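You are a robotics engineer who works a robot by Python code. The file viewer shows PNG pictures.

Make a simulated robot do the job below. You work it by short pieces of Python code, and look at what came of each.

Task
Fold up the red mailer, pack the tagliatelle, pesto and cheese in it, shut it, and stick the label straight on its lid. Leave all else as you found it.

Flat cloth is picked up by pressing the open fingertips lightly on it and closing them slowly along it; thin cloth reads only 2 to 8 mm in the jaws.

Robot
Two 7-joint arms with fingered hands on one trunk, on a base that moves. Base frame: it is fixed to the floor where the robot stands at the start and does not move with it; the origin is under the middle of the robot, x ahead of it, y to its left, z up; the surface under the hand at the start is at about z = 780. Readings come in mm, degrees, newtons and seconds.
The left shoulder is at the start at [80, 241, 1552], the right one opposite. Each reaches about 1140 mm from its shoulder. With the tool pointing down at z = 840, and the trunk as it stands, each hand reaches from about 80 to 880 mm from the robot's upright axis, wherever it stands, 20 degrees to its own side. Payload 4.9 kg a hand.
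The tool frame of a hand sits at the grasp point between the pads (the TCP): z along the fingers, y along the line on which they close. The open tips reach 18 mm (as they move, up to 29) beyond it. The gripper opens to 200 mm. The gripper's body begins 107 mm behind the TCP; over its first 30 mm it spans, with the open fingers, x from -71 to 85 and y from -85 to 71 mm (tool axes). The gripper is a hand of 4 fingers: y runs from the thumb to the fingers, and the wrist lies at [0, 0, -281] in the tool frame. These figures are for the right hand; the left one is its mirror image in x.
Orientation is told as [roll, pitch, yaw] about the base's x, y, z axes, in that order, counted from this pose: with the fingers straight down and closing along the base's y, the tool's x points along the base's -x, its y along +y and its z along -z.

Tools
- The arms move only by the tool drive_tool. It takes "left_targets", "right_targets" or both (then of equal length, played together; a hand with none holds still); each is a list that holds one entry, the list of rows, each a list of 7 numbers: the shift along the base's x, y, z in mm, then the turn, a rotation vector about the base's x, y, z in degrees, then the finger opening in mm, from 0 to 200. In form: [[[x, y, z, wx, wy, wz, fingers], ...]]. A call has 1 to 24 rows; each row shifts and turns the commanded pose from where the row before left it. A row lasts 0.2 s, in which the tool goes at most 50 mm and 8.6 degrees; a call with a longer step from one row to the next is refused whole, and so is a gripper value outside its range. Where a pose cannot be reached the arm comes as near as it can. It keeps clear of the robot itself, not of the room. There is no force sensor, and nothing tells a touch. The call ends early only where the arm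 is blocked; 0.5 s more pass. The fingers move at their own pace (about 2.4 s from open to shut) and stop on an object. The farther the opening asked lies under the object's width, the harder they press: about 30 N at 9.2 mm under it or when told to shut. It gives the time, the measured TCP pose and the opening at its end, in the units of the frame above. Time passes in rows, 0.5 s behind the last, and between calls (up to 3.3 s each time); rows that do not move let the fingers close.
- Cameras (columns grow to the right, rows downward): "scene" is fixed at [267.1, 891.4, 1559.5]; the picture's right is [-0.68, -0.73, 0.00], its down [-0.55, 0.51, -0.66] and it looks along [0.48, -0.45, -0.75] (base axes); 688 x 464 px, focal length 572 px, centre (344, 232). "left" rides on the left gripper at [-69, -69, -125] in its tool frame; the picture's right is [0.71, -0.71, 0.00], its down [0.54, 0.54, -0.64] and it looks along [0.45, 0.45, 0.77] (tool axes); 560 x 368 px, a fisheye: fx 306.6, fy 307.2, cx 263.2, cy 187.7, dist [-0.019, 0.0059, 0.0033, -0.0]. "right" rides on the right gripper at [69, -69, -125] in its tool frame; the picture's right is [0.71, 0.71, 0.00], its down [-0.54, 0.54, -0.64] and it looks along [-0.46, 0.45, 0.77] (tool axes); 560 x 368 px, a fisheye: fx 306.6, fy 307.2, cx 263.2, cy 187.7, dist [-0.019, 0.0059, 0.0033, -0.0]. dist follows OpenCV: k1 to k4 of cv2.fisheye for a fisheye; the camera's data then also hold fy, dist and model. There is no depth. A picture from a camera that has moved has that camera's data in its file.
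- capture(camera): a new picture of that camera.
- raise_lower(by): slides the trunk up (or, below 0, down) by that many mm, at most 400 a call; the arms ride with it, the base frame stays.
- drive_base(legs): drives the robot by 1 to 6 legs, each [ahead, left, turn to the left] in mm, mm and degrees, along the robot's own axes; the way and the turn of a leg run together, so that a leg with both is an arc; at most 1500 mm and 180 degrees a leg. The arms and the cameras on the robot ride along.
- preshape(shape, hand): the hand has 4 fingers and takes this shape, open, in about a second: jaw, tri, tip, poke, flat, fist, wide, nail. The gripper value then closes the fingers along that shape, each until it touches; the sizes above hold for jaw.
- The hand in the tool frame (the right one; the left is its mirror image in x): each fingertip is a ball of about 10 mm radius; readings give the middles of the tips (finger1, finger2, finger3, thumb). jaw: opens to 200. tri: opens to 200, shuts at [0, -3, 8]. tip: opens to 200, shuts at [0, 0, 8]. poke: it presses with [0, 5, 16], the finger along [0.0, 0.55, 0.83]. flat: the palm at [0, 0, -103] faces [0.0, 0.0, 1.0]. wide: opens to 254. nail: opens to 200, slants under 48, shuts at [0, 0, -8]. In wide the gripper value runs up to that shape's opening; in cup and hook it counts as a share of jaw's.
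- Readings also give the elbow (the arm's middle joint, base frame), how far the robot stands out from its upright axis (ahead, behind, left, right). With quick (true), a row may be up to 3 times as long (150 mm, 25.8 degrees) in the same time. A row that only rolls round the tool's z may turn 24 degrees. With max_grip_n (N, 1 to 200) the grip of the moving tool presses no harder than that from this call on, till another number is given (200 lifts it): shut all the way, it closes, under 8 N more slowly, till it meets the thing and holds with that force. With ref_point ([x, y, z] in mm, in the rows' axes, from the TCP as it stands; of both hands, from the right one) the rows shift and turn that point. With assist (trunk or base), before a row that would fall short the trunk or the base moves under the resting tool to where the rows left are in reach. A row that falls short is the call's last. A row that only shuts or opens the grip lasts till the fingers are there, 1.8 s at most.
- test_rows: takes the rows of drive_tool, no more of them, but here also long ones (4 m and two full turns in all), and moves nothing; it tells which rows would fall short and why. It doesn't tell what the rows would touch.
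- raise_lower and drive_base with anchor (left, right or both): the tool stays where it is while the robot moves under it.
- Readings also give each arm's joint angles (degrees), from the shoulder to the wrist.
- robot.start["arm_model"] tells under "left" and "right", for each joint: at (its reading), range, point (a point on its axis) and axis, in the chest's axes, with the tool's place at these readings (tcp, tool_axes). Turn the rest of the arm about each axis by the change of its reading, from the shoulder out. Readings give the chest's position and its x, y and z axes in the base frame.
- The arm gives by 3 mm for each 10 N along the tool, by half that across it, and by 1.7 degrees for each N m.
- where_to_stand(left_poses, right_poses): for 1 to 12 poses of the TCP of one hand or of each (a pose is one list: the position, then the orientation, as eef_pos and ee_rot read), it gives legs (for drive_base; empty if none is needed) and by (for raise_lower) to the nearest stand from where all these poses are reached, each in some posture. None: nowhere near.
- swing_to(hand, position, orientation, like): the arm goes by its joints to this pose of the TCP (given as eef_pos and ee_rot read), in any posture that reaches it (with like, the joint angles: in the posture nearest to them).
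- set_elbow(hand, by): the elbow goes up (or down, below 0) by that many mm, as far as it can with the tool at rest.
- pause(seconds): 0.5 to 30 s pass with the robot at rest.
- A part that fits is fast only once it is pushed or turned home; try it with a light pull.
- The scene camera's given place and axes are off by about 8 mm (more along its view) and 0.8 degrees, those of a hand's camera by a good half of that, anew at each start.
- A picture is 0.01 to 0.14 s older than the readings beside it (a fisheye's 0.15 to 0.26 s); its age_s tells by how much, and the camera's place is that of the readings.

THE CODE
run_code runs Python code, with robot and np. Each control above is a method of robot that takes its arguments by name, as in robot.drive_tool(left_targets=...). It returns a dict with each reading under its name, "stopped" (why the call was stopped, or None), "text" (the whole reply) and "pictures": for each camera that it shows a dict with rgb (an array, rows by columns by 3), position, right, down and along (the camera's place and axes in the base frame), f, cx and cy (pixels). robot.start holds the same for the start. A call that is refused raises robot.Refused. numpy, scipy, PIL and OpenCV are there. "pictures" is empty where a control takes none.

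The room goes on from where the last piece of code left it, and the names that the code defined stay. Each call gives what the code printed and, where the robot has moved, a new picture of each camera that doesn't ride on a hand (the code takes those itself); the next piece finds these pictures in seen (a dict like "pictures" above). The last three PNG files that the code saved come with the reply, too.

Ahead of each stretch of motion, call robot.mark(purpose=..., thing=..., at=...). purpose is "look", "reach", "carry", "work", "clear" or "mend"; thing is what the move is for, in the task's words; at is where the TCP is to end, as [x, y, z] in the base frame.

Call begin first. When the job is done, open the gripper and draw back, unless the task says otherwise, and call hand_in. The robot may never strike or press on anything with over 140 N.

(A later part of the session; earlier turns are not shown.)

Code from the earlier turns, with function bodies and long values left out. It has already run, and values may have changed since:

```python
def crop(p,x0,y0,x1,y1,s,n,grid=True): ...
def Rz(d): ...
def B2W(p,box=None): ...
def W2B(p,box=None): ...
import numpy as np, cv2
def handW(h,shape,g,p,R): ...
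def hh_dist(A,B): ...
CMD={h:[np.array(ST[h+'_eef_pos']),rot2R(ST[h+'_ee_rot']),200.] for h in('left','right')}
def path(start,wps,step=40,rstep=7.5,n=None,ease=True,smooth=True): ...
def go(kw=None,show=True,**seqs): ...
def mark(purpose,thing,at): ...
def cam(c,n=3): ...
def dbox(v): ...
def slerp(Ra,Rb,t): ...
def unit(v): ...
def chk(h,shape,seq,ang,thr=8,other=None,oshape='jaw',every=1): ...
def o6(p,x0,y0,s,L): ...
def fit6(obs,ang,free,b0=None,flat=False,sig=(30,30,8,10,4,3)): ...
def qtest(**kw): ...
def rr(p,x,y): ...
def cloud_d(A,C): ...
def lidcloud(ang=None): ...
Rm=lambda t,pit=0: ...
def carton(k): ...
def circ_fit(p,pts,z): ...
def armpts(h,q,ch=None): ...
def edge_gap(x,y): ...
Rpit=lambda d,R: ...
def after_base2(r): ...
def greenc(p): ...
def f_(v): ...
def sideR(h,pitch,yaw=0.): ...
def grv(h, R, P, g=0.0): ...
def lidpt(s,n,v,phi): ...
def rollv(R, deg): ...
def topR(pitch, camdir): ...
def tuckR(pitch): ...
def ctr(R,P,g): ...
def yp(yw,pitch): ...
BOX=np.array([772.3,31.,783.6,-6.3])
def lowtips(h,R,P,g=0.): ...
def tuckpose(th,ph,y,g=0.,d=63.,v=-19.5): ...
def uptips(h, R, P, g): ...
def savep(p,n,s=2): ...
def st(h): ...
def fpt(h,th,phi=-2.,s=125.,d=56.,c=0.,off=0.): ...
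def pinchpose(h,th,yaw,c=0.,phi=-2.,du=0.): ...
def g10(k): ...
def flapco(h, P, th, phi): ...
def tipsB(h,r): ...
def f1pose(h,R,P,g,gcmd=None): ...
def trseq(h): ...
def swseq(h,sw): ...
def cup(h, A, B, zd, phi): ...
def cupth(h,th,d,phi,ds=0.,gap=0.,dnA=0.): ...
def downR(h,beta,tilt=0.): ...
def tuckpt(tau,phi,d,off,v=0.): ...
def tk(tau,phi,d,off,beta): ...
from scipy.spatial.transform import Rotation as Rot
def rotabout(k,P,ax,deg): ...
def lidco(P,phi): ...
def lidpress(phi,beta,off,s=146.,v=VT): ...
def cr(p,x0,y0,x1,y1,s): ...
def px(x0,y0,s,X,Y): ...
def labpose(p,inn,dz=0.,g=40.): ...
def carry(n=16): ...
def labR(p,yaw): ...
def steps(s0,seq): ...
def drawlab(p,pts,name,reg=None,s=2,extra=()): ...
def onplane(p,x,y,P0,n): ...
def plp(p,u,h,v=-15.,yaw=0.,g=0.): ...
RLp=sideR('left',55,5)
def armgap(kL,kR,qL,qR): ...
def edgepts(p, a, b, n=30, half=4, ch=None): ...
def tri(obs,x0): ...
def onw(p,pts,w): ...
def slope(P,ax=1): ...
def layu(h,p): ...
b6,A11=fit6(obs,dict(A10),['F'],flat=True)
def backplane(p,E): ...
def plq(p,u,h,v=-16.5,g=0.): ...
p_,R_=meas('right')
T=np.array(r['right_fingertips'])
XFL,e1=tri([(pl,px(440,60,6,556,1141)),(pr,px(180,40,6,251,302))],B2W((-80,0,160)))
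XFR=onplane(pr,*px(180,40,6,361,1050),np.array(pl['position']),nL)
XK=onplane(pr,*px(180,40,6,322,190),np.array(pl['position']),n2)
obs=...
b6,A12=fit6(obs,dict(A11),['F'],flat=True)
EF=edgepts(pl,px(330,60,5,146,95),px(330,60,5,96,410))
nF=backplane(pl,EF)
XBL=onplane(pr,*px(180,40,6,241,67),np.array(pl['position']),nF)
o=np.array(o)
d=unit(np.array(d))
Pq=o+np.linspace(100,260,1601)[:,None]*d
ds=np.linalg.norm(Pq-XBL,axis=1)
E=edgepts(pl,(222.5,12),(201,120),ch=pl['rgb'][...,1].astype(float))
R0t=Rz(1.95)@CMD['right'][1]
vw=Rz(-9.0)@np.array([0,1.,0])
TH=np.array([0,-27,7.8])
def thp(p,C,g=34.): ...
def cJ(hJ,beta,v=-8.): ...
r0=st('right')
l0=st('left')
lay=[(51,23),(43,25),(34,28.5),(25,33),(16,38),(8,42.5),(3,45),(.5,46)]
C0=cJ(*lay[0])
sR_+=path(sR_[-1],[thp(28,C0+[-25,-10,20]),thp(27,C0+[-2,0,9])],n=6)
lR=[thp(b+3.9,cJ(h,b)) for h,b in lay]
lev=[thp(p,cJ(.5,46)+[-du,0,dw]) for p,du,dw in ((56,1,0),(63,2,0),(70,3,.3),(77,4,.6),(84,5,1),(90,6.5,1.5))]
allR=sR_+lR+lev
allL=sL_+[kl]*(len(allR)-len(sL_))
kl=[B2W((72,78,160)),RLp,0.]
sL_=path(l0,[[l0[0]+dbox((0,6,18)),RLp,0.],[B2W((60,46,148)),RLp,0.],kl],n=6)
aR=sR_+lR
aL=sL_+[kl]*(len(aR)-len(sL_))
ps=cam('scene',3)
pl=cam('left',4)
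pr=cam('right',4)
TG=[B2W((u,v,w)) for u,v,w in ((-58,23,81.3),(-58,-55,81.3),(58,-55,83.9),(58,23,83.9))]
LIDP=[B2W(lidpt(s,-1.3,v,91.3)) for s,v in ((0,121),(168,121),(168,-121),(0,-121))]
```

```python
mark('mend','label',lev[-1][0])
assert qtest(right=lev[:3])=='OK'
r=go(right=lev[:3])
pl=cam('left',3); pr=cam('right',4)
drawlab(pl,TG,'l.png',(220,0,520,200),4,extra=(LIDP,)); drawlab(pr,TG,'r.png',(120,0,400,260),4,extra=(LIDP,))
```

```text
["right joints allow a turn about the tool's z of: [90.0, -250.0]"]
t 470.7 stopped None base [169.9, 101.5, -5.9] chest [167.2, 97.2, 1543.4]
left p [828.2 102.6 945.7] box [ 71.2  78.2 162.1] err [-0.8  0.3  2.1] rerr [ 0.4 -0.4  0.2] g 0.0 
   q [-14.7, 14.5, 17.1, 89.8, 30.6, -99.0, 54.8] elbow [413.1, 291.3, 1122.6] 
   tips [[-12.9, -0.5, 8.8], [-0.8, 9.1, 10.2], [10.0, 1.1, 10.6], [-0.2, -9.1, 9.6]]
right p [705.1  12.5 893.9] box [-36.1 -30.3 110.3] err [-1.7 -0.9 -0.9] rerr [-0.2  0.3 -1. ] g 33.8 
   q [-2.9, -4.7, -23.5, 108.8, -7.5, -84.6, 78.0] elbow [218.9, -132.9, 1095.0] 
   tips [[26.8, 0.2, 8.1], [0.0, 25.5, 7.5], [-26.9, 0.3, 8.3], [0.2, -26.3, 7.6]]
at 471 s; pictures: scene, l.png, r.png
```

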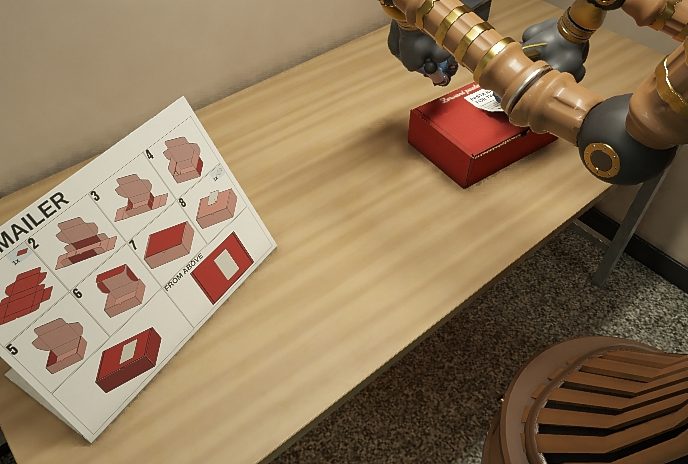

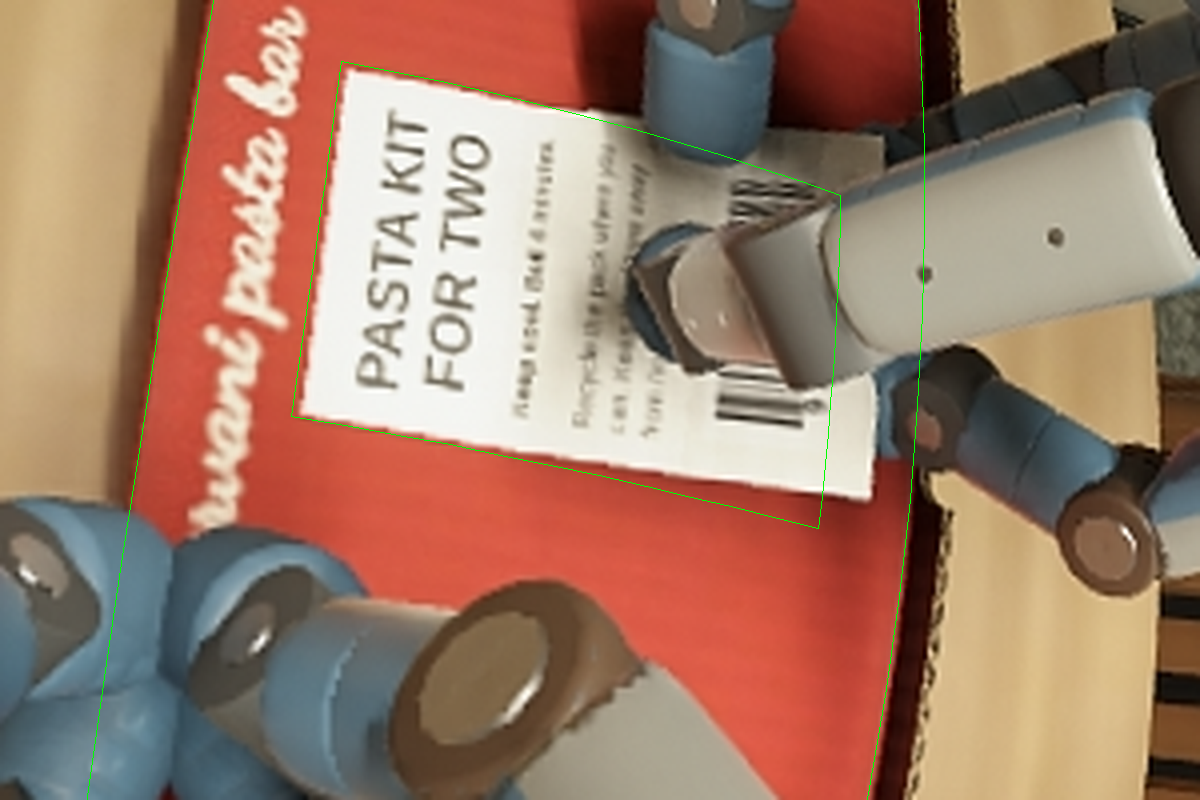

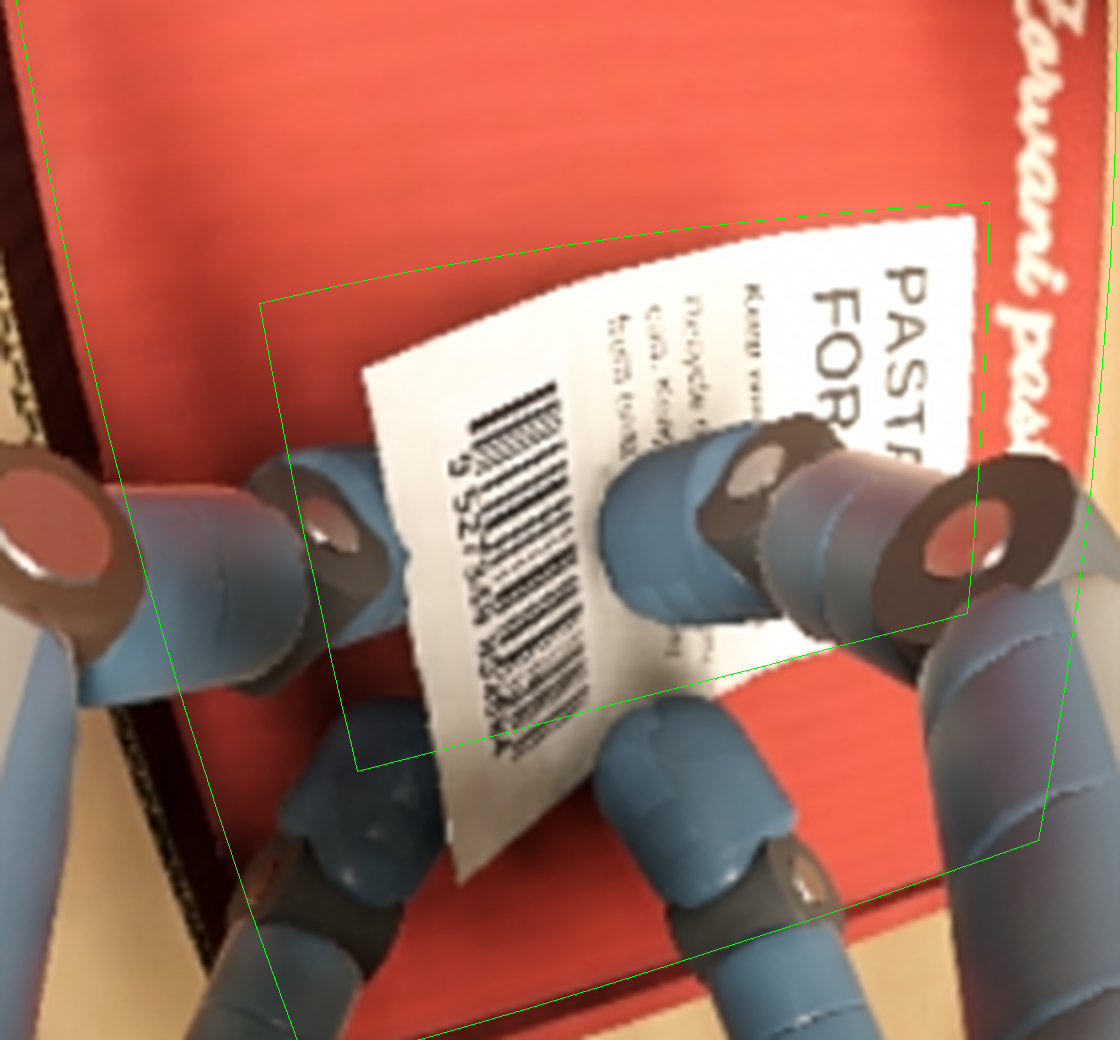

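```python
r0=st('right')
wd=[[r0[0]+dbox(d),r0[1],34.] for d in ((-3,0,0),(-8,0,.3),(-14,0,1))]
mark('clear','label',wd[-1][0])
r=go(right=wd)
pl=cam('left',3); pr=cam('right',4)
drawlab(pl,TG,'l.png',(220,0,520,200),4,extra=(LIDP,)); drawlab(pr,TG,'r.png',(120,0,400,260),4,extra=(LIDP,))
```

```text
["right joints allow a turn about the tool's z of: [90.0, -250.0]"]
t 471.5 stopped None base [169.9, 101.5, -5.8] chest [167.1, 97.2, 1543.4]
left p [828.4 102.7 945.5] box [ 71.4  78.3 161.9] err [-0.6  0.4  1.9] rerr [ 0.4 -0.4  0.2] g 0.0 
   q [-14.7, 14.5, 17.1, 89.7, 30.6, -98.9, 54.8] elbow [413.1, 291.3, 1122.6] 
   tips [[-12.9, -0.5, 8.8], [-0.8, 9.1, 10.2], [10.0, 1.1, 10.6], [-0.2, -9.1, 9.6]]
right p [693.6  15.9 895.5] box [-48.  -28.7 111.9] err [ 0.6  0.3 -0.3] rerr [-0.2  0.3 -1. ] g 33.8 
   q [-3.2, -6.3, -23.7, 110.4, -8.2, -84.8, 78.2] elbow [207.5, -132.1, 1095.6] 
   tips [[26.8, 0.2, 8.1], [0.0, 25.5, 7.5], [-26.9, 0.3, 8.3], [0.2, -26.3, 7.6]]
at 472 s; pictures: scene, l.png, r.png
```

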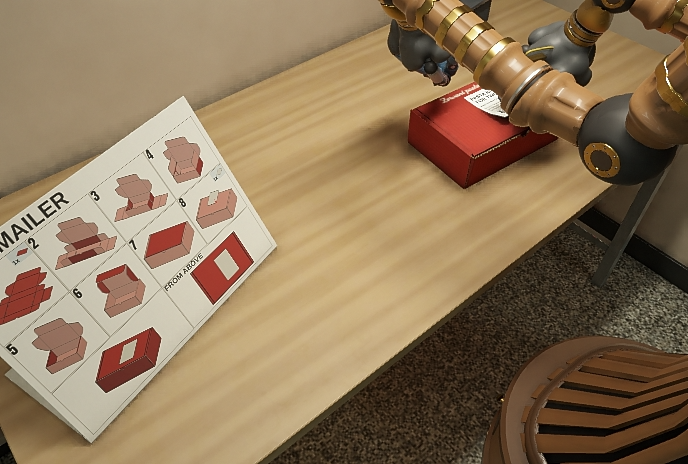

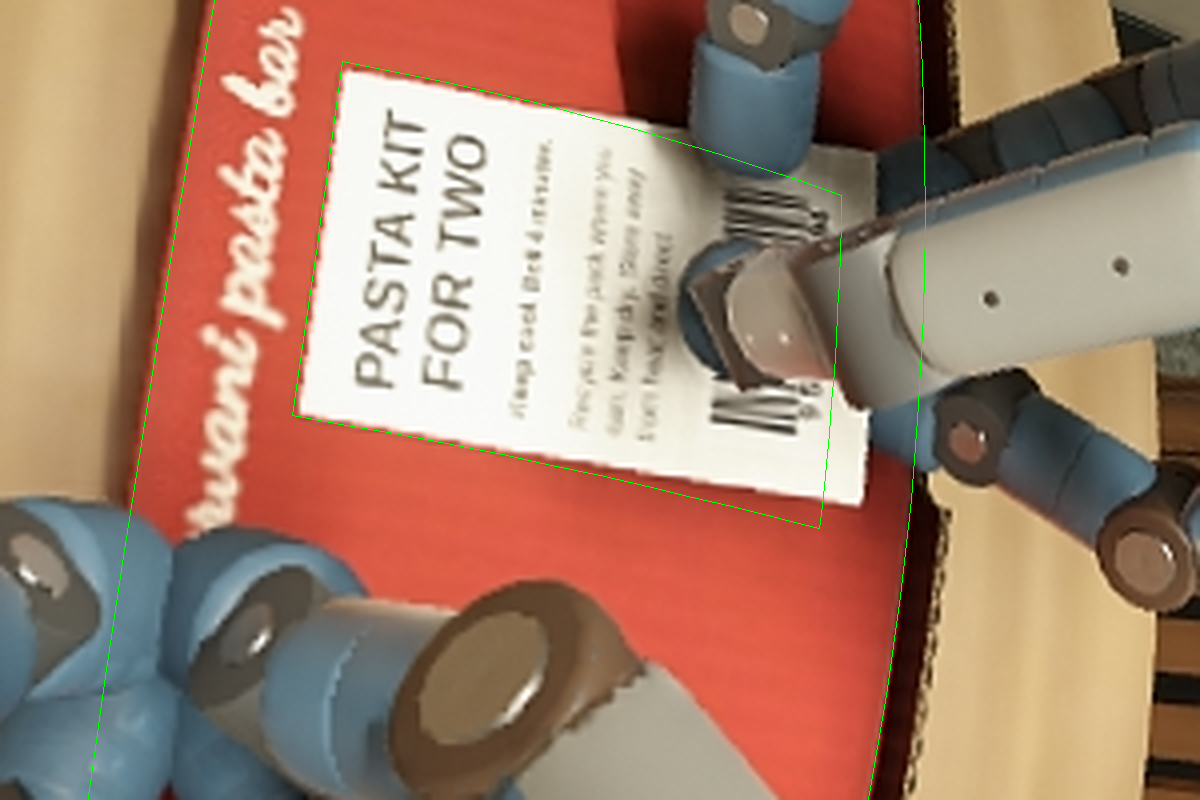

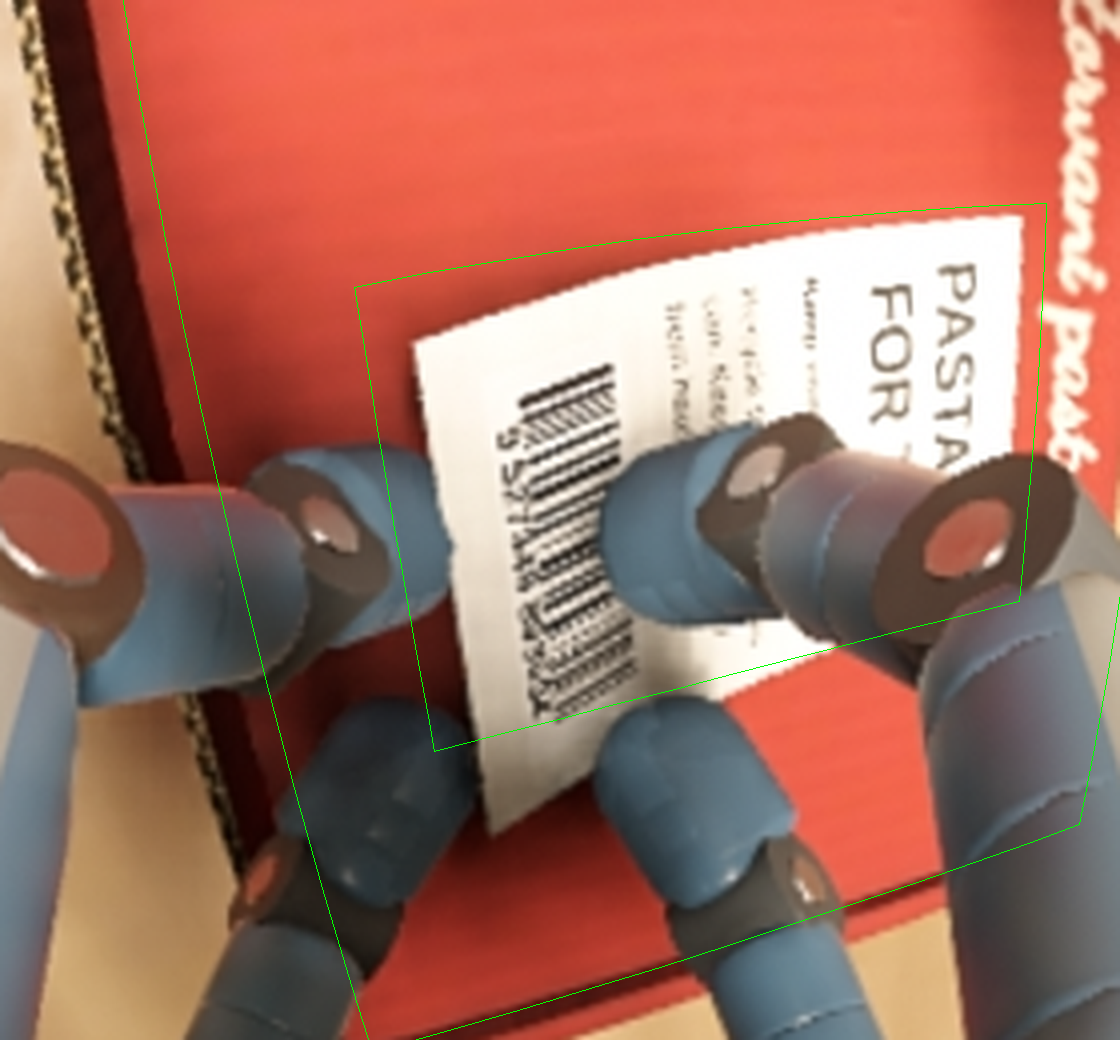

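```python
import inspect
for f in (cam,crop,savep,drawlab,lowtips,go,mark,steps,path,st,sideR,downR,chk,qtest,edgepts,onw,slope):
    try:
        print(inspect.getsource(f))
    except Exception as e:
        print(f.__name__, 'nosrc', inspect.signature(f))
print(st('right')); print(st('left'))
```

```text
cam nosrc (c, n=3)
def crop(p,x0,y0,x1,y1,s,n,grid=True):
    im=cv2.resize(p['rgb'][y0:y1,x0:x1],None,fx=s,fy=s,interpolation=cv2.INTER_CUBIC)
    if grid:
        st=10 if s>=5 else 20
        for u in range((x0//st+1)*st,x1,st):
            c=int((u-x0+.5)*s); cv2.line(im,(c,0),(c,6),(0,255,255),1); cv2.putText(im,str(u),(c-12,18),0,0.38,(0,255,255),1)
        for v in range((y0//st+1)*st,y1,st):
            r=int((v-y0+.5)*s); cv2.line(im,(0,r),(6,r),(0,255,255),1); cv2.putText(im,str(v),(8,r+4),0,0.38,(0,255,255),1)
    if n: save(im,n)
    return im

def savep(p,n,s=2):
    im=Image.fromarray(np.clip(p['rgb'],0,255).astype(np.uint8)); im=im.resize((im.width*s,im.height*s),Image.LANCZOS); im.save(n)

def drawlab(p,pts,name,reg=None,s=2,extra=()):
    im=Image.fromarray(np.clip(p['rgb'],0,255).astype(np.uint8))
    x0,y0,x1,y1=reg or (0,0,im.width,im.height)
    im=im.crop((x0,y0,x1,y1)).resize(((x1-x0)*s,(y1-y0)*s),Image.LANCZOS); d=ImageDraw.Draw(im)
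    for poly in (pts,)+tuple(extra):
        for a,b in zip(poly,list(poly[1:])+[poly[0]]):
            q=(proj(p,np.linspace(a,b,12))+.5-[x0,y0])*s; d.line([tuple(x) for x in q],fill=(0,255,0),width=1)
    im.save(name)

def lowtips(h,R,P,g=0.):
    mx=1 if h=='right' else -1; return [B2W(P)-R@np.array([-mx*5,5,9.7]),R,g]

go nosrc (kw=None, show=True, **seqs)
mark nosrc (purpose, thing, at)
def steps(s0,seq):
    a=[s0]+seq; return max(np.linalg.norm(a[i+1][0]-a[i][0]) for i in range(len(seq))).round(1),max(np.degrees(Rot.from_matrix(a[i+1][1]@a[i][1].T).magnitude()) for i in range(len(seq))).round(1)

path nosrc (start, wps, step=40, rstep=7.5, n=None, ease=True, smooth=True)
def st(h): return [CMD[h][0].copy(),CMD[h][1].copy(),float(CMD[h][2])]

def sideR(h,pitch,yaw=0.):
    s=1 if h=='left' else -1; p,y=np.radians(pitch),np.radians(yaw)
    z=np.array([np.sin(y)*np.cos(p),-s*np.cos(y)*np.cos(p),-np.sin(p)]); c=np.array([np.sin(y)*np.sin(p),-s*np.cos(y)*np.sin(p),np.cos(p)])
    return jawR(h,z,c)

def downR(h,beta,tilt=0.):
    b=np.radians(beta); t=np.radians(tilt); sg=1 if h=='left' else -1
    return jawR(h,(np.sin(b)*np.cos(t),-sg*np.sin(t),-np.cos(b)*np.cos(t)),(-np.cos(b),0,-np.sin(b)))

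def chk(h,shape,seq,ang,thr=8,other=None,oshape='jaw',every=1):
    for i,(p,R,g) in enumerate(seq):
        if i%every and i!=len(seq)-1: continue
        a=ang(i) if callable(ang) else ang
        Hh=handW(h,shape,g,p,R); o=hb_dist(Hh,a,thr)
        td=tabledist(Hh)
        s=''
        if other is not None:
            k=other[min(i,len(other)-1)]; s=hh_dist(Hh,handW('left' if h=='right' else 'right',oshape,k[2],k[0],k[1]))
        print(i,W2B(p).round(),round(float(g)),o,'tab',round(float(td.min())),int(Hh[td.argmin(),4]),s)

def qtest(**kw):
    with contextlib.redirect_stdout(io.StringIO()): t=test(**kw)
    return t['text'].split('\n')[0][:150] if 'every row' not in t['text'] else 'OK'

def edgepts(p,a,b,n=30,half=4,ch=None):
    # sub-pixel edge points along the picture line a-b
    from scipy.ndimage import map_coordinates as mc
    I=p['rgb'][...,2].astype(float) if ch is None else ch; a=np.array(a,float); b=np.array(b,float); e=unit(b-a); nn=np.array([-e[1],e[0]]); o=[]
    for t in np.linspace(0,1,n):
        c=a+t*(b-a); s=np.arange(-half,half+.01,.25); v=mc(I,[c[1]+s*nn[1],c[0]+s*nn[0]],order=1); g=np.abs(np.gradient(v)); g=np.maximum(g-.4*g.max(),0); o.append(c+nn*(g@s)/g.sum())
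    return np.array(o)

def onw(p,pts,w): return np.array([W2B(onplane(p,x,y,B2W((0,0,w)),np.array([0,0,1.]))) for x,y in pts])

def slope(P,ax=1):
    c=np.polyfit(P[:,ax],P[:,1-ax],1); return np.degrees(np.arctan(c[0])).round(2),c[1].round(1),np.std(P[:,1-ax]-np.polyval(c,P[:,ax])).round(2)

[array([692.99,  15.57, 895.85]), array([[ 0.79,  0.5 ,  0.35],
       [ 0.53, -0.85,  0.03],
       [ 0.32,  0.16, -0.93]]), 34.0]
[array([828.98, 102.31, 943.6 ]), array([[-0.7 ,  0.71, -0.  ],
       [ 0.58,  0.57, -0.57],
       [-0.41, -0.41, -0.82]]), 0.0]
at 472 s; pictures: none, as the robot has not moved
```

```python
pl=cam('left'); ps=cam('scene'); pr=cam('right')
drawlab(pl,TG,'a.png',None,2,extra=(LIDP,))
savep(ps,'b.png',2)
savep(pr,'c.png',2)
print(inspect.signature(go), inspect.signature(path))
print(W2B(TG[0]) if np.array(TG).max()>400 else TG)
```

```text
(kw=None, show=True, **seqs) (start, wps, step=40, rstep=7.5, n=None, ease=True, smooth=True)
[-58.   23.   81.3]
at 472 s; pictures: a.png, b.png, c.png
```

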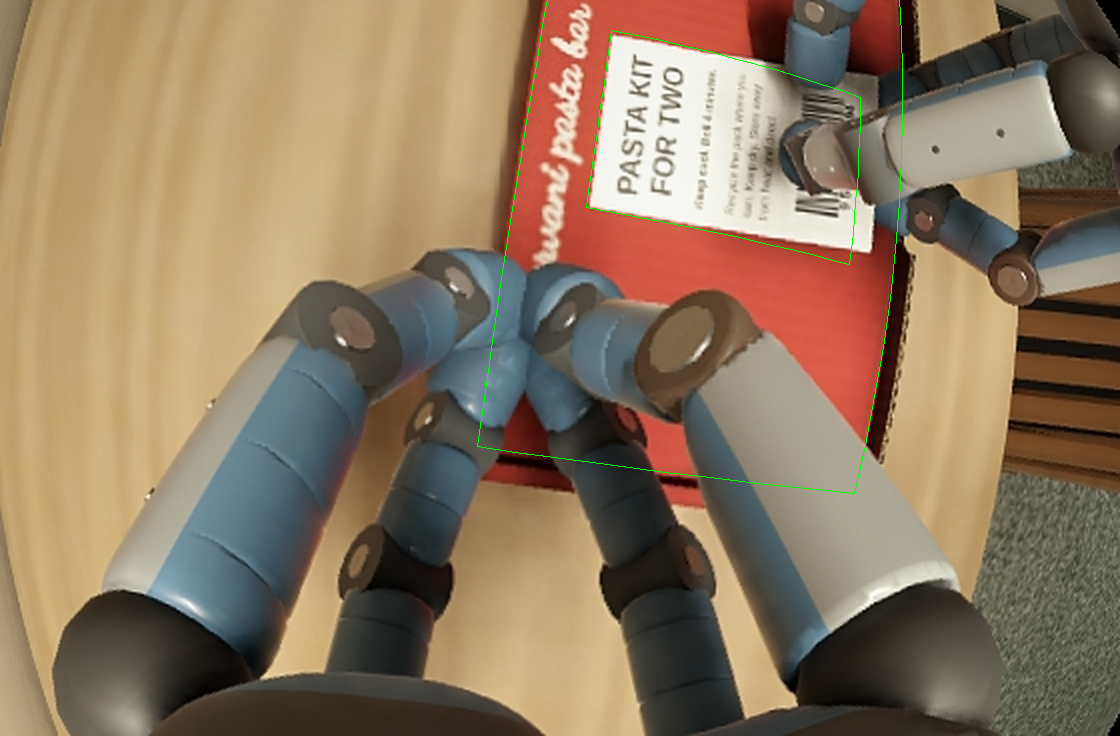

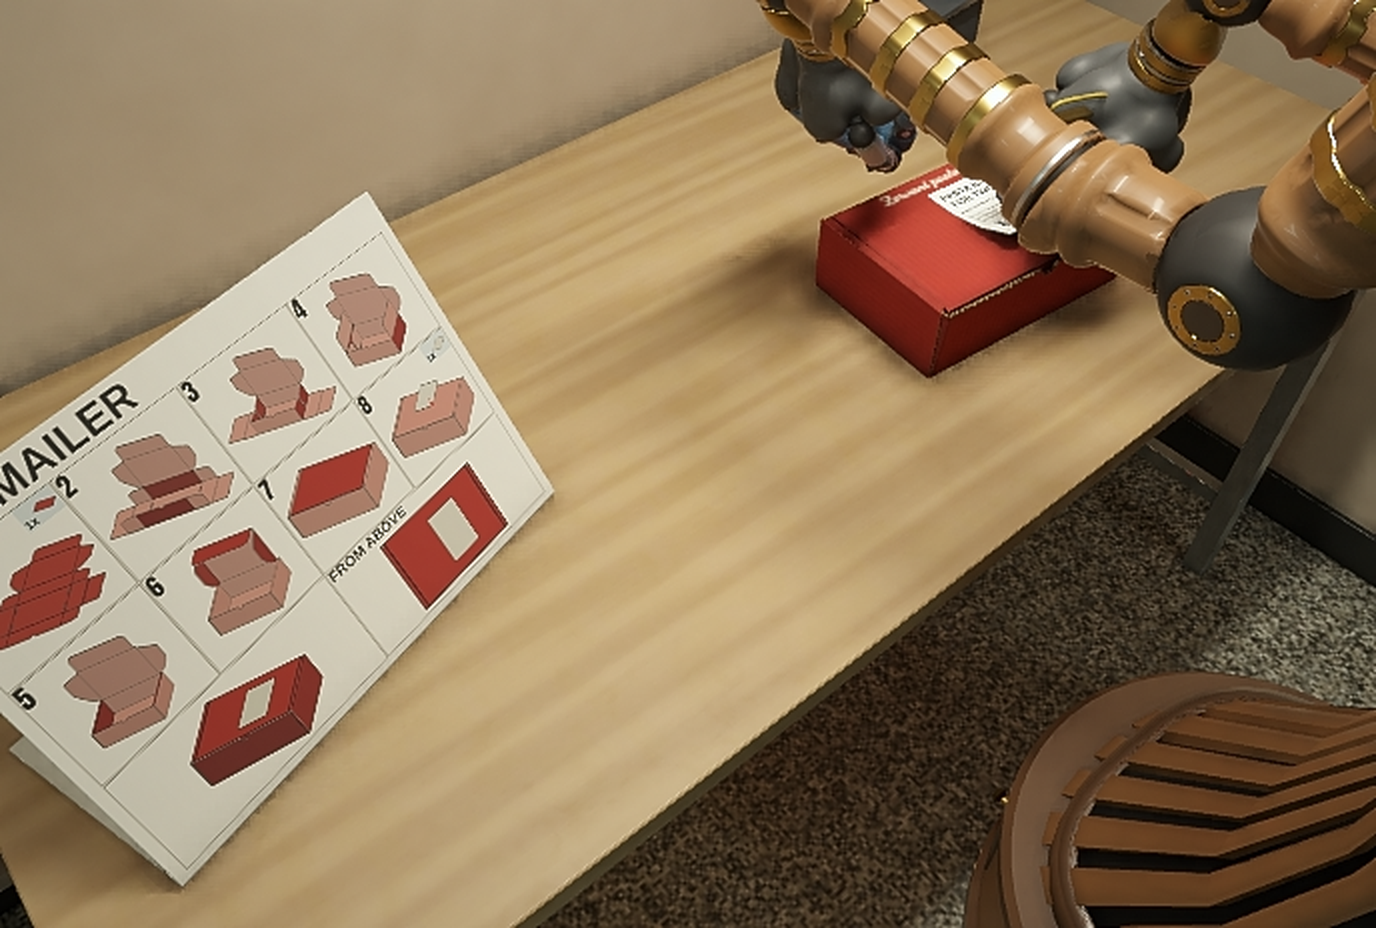

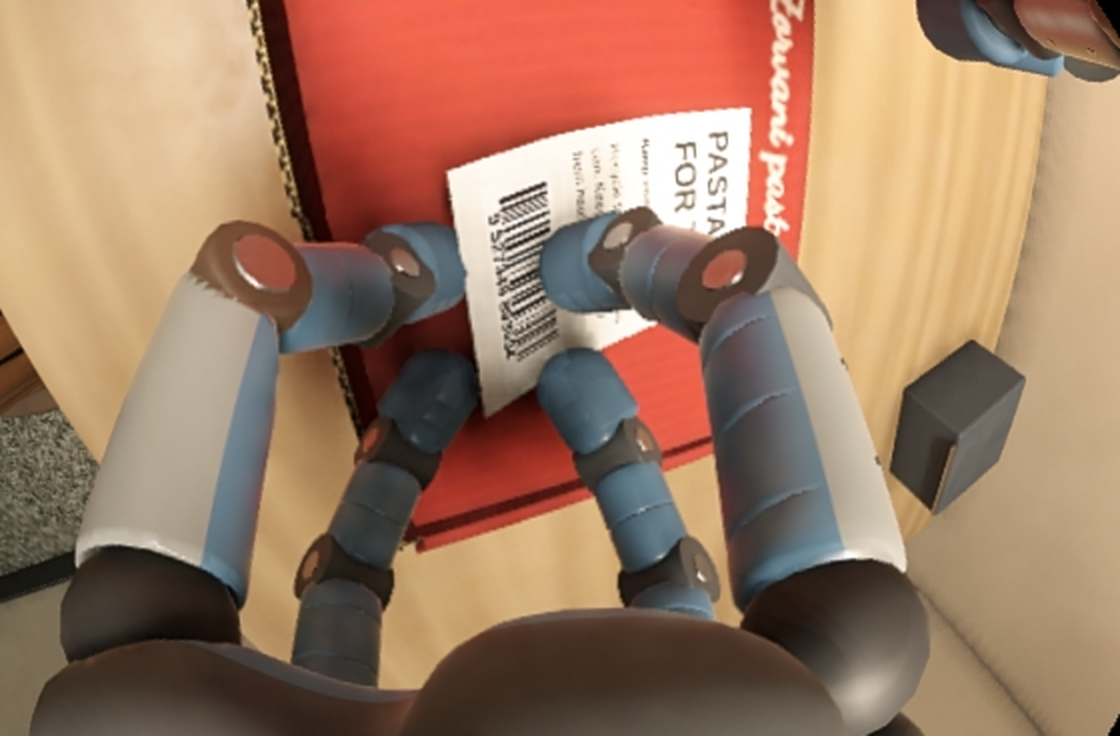

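```python
s0=st('right')
d=B2W((-11,0,0))-B2W((0,0,0))
seq=[[s0[0]+d*k,s0[1],34+12*k] for k in (.25,.6,.9,1.)]
chk('right','jaw',seq,A12,15,other=[st('left')])
print(qtest(right=seq))
mark('clear','label',seq[-1][0])
r=go(right=seq)
pl=cam('left'); pr=cam('right')
drawlab(pl,TG,'a.png',None,2,extra=(LIDP,))
savep(pr,'c.png',2)
```

```text
0 [-51. -29. 112.] 37 {'F': (12.9, 22), 'lid': (4.8, 27), 'tuck': (12.2, 22)} tab 88 27 (72.5, 0, 31)
1 [-55. -29. 112.] 41 {'F': (9.0, 22), 'lid': (4.0, 27), 'tuck': (8.1, 27)} tab 87 27 (73.1, 0, 31)
2 [-58. -29. 112.] 45 {'F': (6.9, 22), 'lid': (3.8, 27), 'tuck': (6.1, 27)} tab 87 27 (74.9, 0, 31)
3 [-60. -29. 112.] 46 {'F': (5.9, 27), 'lid': (3.5, 27), 'tuck': (5.3, 27)} tab 87 27 (75.0, 0, 31)
OK
["right joints allow a turn about the tool's z of: [90.0, -250.0]"]
t 472.6 stopped None base [169.9, 101.5, -5.8] chest [167.2, 97.2, 1543.4]
left p [828.6 102.6 945.4] box [ 71.6  78.2 161.8] err [-0.4  0.3  1.8] rerr [ 0.4 -0.4  0.2] g 0.0 
   q [-14.7, 14.5, 17.1, 89.7, 30.6, -98.9, 54.8] elbow [413.1, 291.3, 1122.6] 
   tips [[-12.9, -0.5, 8.8], [-0.8, 9.1, 10.2], [10.0, 1.1, 10.6], [-0.2, -9.1, 9.6]]
right p [683.1  16.9 895.3] box [-58.5 -29.4 111.7] err [ 1.  -0.4 -0.5] rerr [-0.2  0.3 -1. ] g 44.7 
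   q [-3.4, -7.4, -23.8, 111.5, -8.8, -84.8, 78.4] elbow [198.1, -132.9, 1095.8] 
   tips [[33.3, -0.4, 7.9], [0.2, 32.5, 8.2], [-33.0, 0.3, 7.8], [0.1, -32.7, 7.5]]
at 473 s; pictures: scene, a.png, c.png
```

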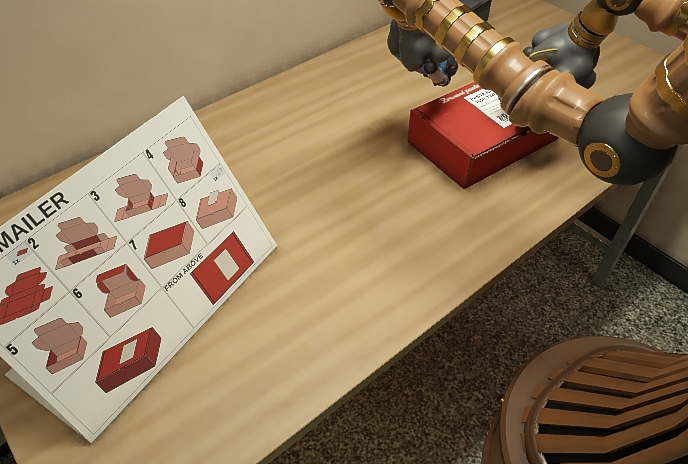

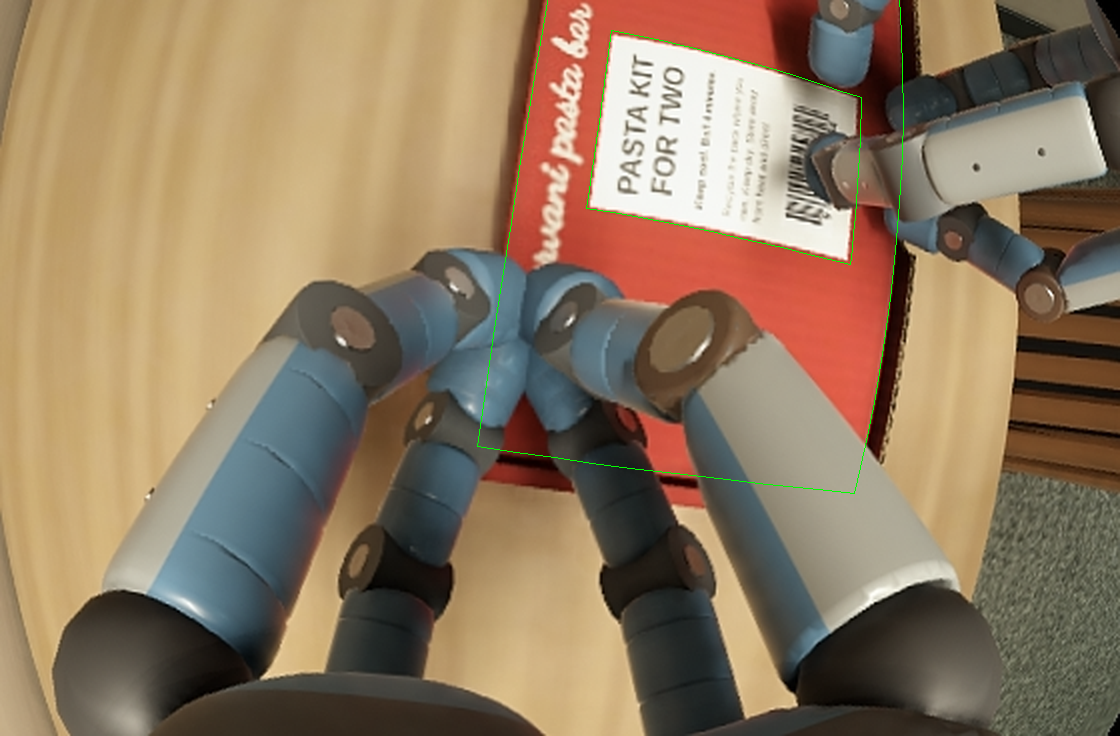

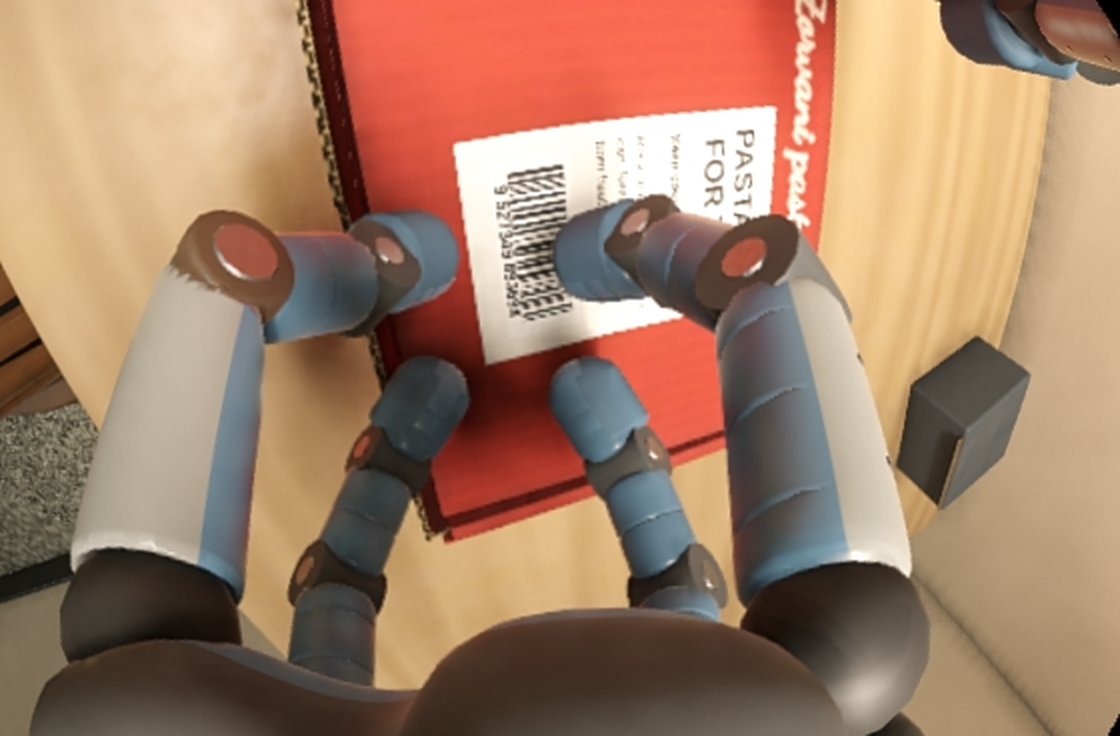

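```python
def surf(u): return 82.6+u*(2.6/116)
RRp=sideR('right',45,0)
sR=st('right'); sL=st('left')
up=np.array([0,0,1.])
def mk(h,R,u,v,dz,g=0.): return lowtips(h,R,(u,v,surf(u)+10.3+dz),g)
r1=[sR[0]+up*22+(B2W((8,-22,0))-B2W((0,0,0))),slerp(sR[1],RRp,.2),36.]
r2=mk('right',RRp,0,-98,22,0.)
r3=mk('right',RRp,0,-98,5)
seqR=path(sR,[r1,r2,r3],n=11)
seqR+= [mk('right',RRp,0,-98,1),mk('right',RRp,0,-98,-2.5)]
seqL=[sL]*4+path(sL,[mk('left',RLp,39,-8,26),mk('left',RLp,39,-16,6)],n=7)
seqL+=[mk('left',RLp,39,-16,0),mk('left',RLp,39,-16,-4.5)]
seqR+=[seqR[-1]]*2; seqL+=[seqL[-1]]*2
print(len(seqR),len(seqL),steps(sR,seqR),steps(sL,seqL))
chk('right','jaw',seqR,A12,15,other=seqL)
chk('left','jaw',seqL,A12,15,other=seqR)
print(qtest(left=seqL,right=seqR))
for u in (0,-39):
    k=mk('left',RLp,u,-16,-4.5); print(u,hh_dist(handW('left','jaw',0,k[0],k[1]),handW('right','jaw',0,seqR[-1][0],seqR[-1][1])))
```

```text
15 15 (np.float64(18.2), np.float64(4.8)) (np.float64(25.2), np.float64(0.0))
0 [-58. -36. 120.] 43 {'F': (13.5, 27), 'lid': (11.2, 27), 'tuck': (13.5, 27)} tab 94 27 (77.8, 0, 31)
1 [-53. -48. 133.] 38 {} tab 108 27 (86.4, 0, 31)
2 [-48. -57. 134.] 33 {} tab 109 27 (96.2, 0, 31)
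3 [-40. -67. 134.] 28 {} tab 109 27 (105.5, 0, 31)
4 [-31. -76. 134.] 23 {} tab 110 27 (99.6, 1, 31)
5 [-22. -84. 133.] 18 {} tab 110 27 (82.8, 1, 31)
6 [-13. -91. 132.] 13 {} tab 110 27 (69.1, 1, 31)
7 [ -6. -96. 130.] 8 {} tab 110 27 (59.7, 1, 31)
8 [ -1. -99. 129.] 4 {} tab 109 27 (52.4, 1, 31)
9 [   0. -100.  122.] 0 {} tab 104 17 (45.6, 2, 31)
10 [   0. -100.  110.] 0 {'lid': (5.9, 17), 'dR': (11.0, 11), 'oR': (10.6, 21), 'sR': (7.2, 11), 'iR': (8.3, 11)} tab 91 17 (43.6, 2, 31)
11 [   0. -100.  106.] 0 {'lid': (1.9, 17), 'eFR': (13.9, 21), 'dR': (7.0, 11), 'oR': (7.1, 21), 'sR': (3.3, 11), 'iR': (4.3, 11)} tab 87 17 (43.4, 2, 31)
12 [   0. -100.  102.] 0 {'lid': (-1.6, 17), 'eFR': (10.8, 21), 'eBR': (11.9, 11), 'dR': (3.5, 11), 'oR': (4.2, 21), 'sR': (-0.1, 11), 'iR': (0.8, 21)} tab 84 17 (43.3, 2, 31)
13 [   0. -100.  102.] 0 {'lid': (-1.6, 17), 'eFR': (10.8, 21), 'eBR': (11.9, 11), 'dR': (3.5, 11), 'oR': (4.2, 21), 'sR': (-0.1, 11), 'iR': (0.8, 21)} tab 84 17 (43.3, 2, 31)
14 [   0. -100.  102.] 0 {'lid': (-1.6, 17), 'eFR': (10.8, 21), 'eBR': (11.9, 11), 'dR': (3.5, 11), 'oR': (4.2, 21), 'sR': (-0.1, 11), 'iR': (0.8, 21)} tab 84 17 (43.3, 2, 31)
0 [ 72.  78. 160.] 0 {} tab 142 17 (77.8, 31, 0)
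1 [ 72.  78. 160.] 0 {} tab 142 17 (86.4, 31, 0)
2 [ 72.  78. 160.] 0 {} tab 142 17 (96.2, 31, 0)
3 [ 72.  78. 160.] 0 {} tab 142 17 (105.5, 31, 0)
4 [ 66.  65. 160.] 0 {} tab 141 17 (99.6, 31, 1)
5 [ 56.  42. 157.] 0 {} tab 138 17 (82.8, 31, 1)
6 [ 48.  23. 151.] 0 {} tab 133 17 (69.1, 31, 1)
7 [ 42.   7. 144.] 0 {} tab 126 17 (59.7, 31, 1)
8 [ 39.  -5. 135.] 0 {} tab 117 17 (52.4, 31, 1)
9 [ 39. -14. 120.] 0 {} tab 102 17 (45.6, 31, 2)
10 [ 39. -16. 112.] 0 {'lid': (6.9, 17)} tab 93 17 (43.6, 31, 2)
11 [ 39. -16. 106.] 0 {'lid': (0.9, 17)} tab 87 17 (43.4, 31, 2)
12 [ 39. -16. 101.] 0 {'lid': (-3.6, 17)} tab 83 17 (43.3, 31, 2)
13 [ 39. -16. 101.] 0 {'lid': (-3.6, 17)} tab 83 17 (43.3, 31, 2)
14 [ 39. -16. 101.] 0 {'lid': (-3.6, 17)} tab 83 17 (43.3, 31, 2)
OK
0 (41.4, 32, 37)
-39 (47.4, 2, 37)
at 473 s; pictures: scene
```

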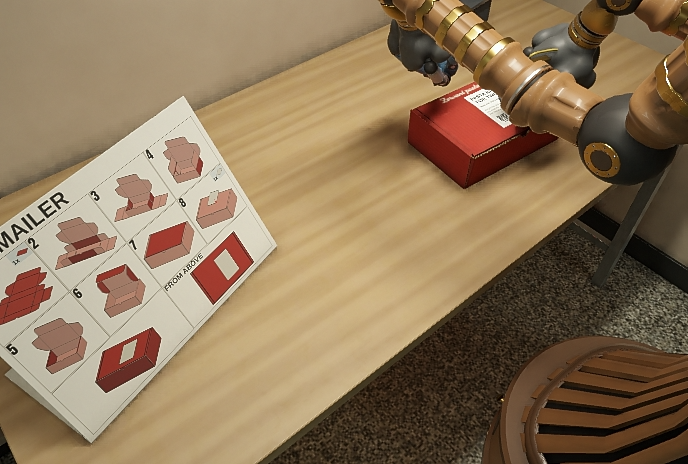

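```python
mark('work','label',seqL[-1][0])
r=go(left=seqL,right=seqR)
pl=cam('left'); pr=cam('right')
drawlab(pl,TG,'a.png',None,2,extra=(LIDP,))
drawlab(pr,TG,'c.png',None,2,extra=(LIDP,))
```

```text
["left joints allow a turn about the tool's z of: [230.0, -110.0]", "right joints allow a turn about the tool's z of: [120.0, -220.0]"]
t 475.6 stopped None base [169.8, 101.5, -5.8] chest [167.3, 96.2, 1544.3]
left p [781.6  13.9 888.7] box [ 39.2 -16.8 105.1] err [ 0.1 -0.6  3.8] rerr [ 0.4 -0.6  0.2] g 0.0 
   q [-21.8, 10.2, 13.0, 87.3, 30.9, -87.2, 60.8] elbow [380.8, 281.6, 1112.5] 
   tips [[-12.7, -0.6, 9.6], [-0.8, 9.1, 10.2], [10.0, 1.1, 10.6], [-0.2, -9.1, 9.6]]
right p [729.6 -63.3 887.4] box [   0.1 -101.2  103.8] err [-0.2 -1.4  1.5] rerr [-0.4  0.5 -0.2] g 0.0 
   q [12.1, 4.5, -6.2, 89.4, 45.2, -94.8, 46.1] elbow [291.1, -169.6, 1099.2] 
   tips [[10.7, 0.7, 9.2], [0.6, 8.9, 11.0], [-11.0, 0.5, 10.0], [0.3, -8.1, 8.3]]
at 476 s; pictures: scene, a.png, c.png
```

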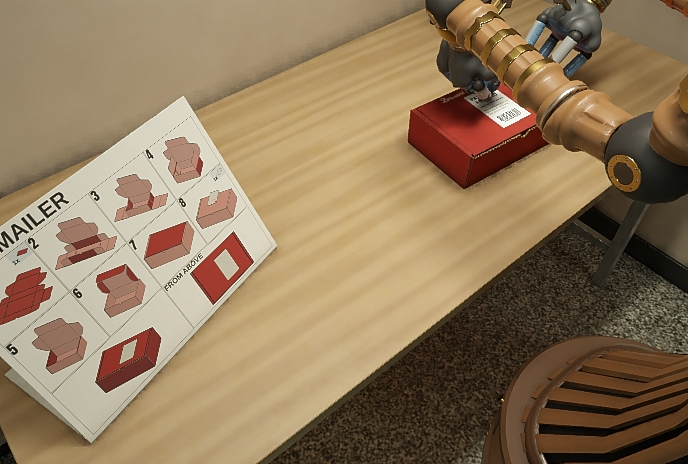

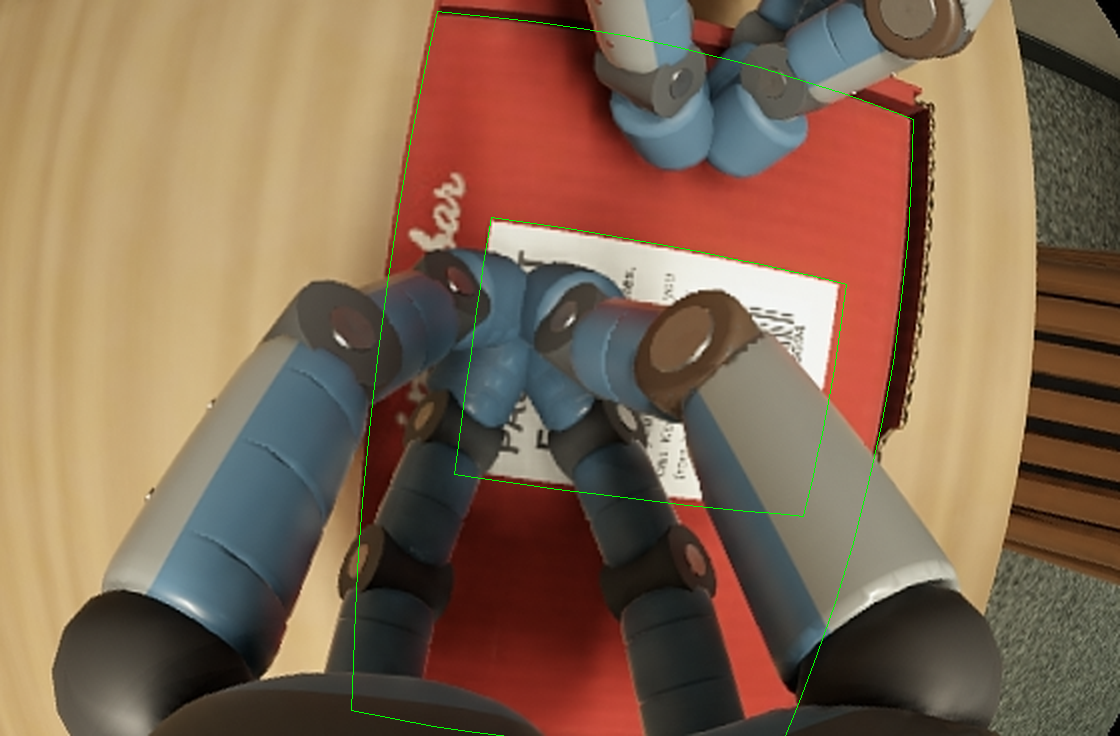

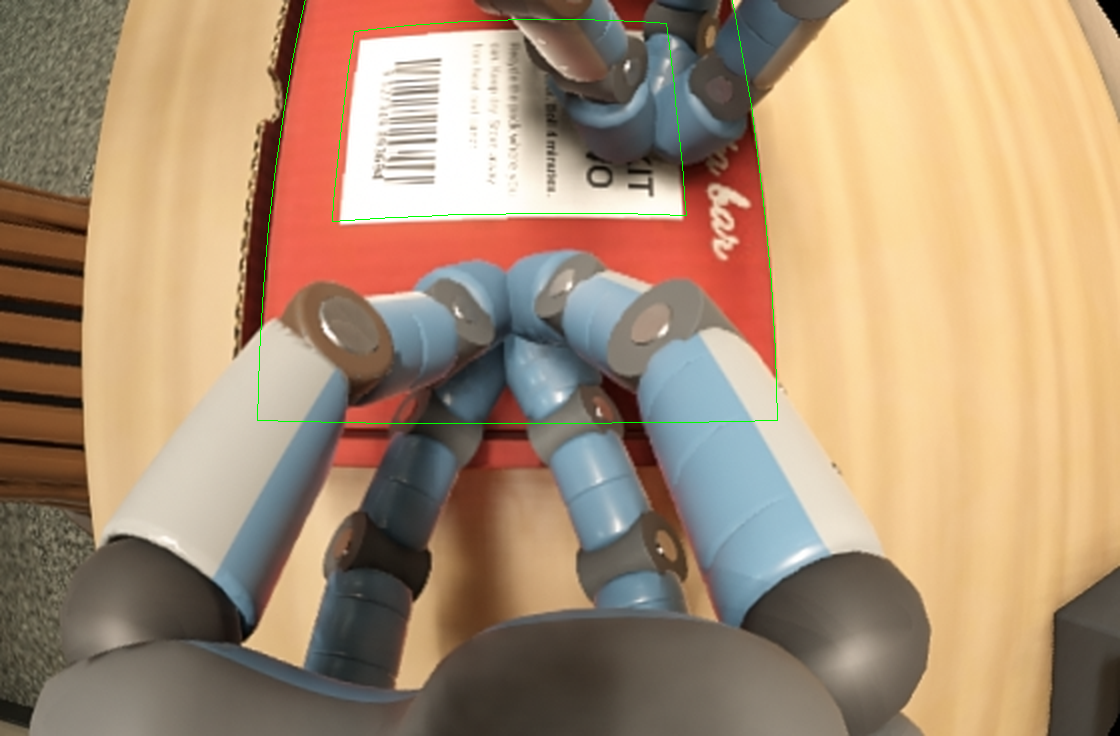

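```python
sL=st('left')
D=-7.
seqL=[mk('left',RLp,39,-16,D)]*3
for u0,u1 in ((39,0),(0,-39)):
    seqL+=[mk('left',RLp,u0,-16,1),mk('left',RLp,u0-8,-16,8),mk('left',RLp,u1+8,-16,8),mk('left',RLp,u1,-16,2),mk('left',RLp,u1,-16,-4)]+[mk('left',RLp,u1,-16,D)]*4
print(len(seqL),steps(sL,seqL),qtest(left=seqL))
sR=st('right')
print(min(hh_dist(handW('left','jaw',0,k[0],k[1]),handW('right','jaw',0,sR[0],sR[1]))[0] for k in seqL))
mark('work','label',seqL[-1][0])
r=go(left=seqL)
pl=cam('left'); pr=cam('right')
drawlab(pl,TG,'a.png',None,2,extra=(LIDP,))
drawlab(pr,TG,'c.png',None,2,extra=(LIDP,))
```

```text
21 (np.float64(23.0), np.float64(0.0)) OK
41.3
["left joints allow a turn about the tool's z of: [230.0, -100.0]"]
t 479.9 stopped None base [169.8, 101.5, -5.8] chest [166.0, 97.9, 1543.9]
left p [705.4  27.1 886.4] box [-38.1 -15.8 102.8] err [0.9 0.3 5.8] rerr [ 0.3 -0.6  0.1] g 0.0 
   q [-23.3, -0.1, 11.4, 98.8, 32.7, -86.7, 64.3] elbow [309.7, 314.8, 1100.6] 
   tips [[-12.7, -0.6, 9.6], [-2.4, 8.8, 9.2], [10.1, -0.3, 9.6], [-0.2, -9.1, 9.6]]
right p [729.7 -63.2 887.3] box [   0.1 -101.1  103.7] err [-0.1 -1.3  1.4] rerr [-0.3  0.5 -0.3] g 0.0 
   q [12.1, 4.6, -6.2, 89.2, 45.2, -94.8, 46.1] elbow [290.5, -168.7, 1101.2] 
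   tips [[10.7, 0.7, 9.2], [0.1, 9.8, 9.6], [-11.0, 0.5, 10.0], [0.3, -8.1, 8.3]]
at 480 s; pictures: scene, a.png, c.png
```

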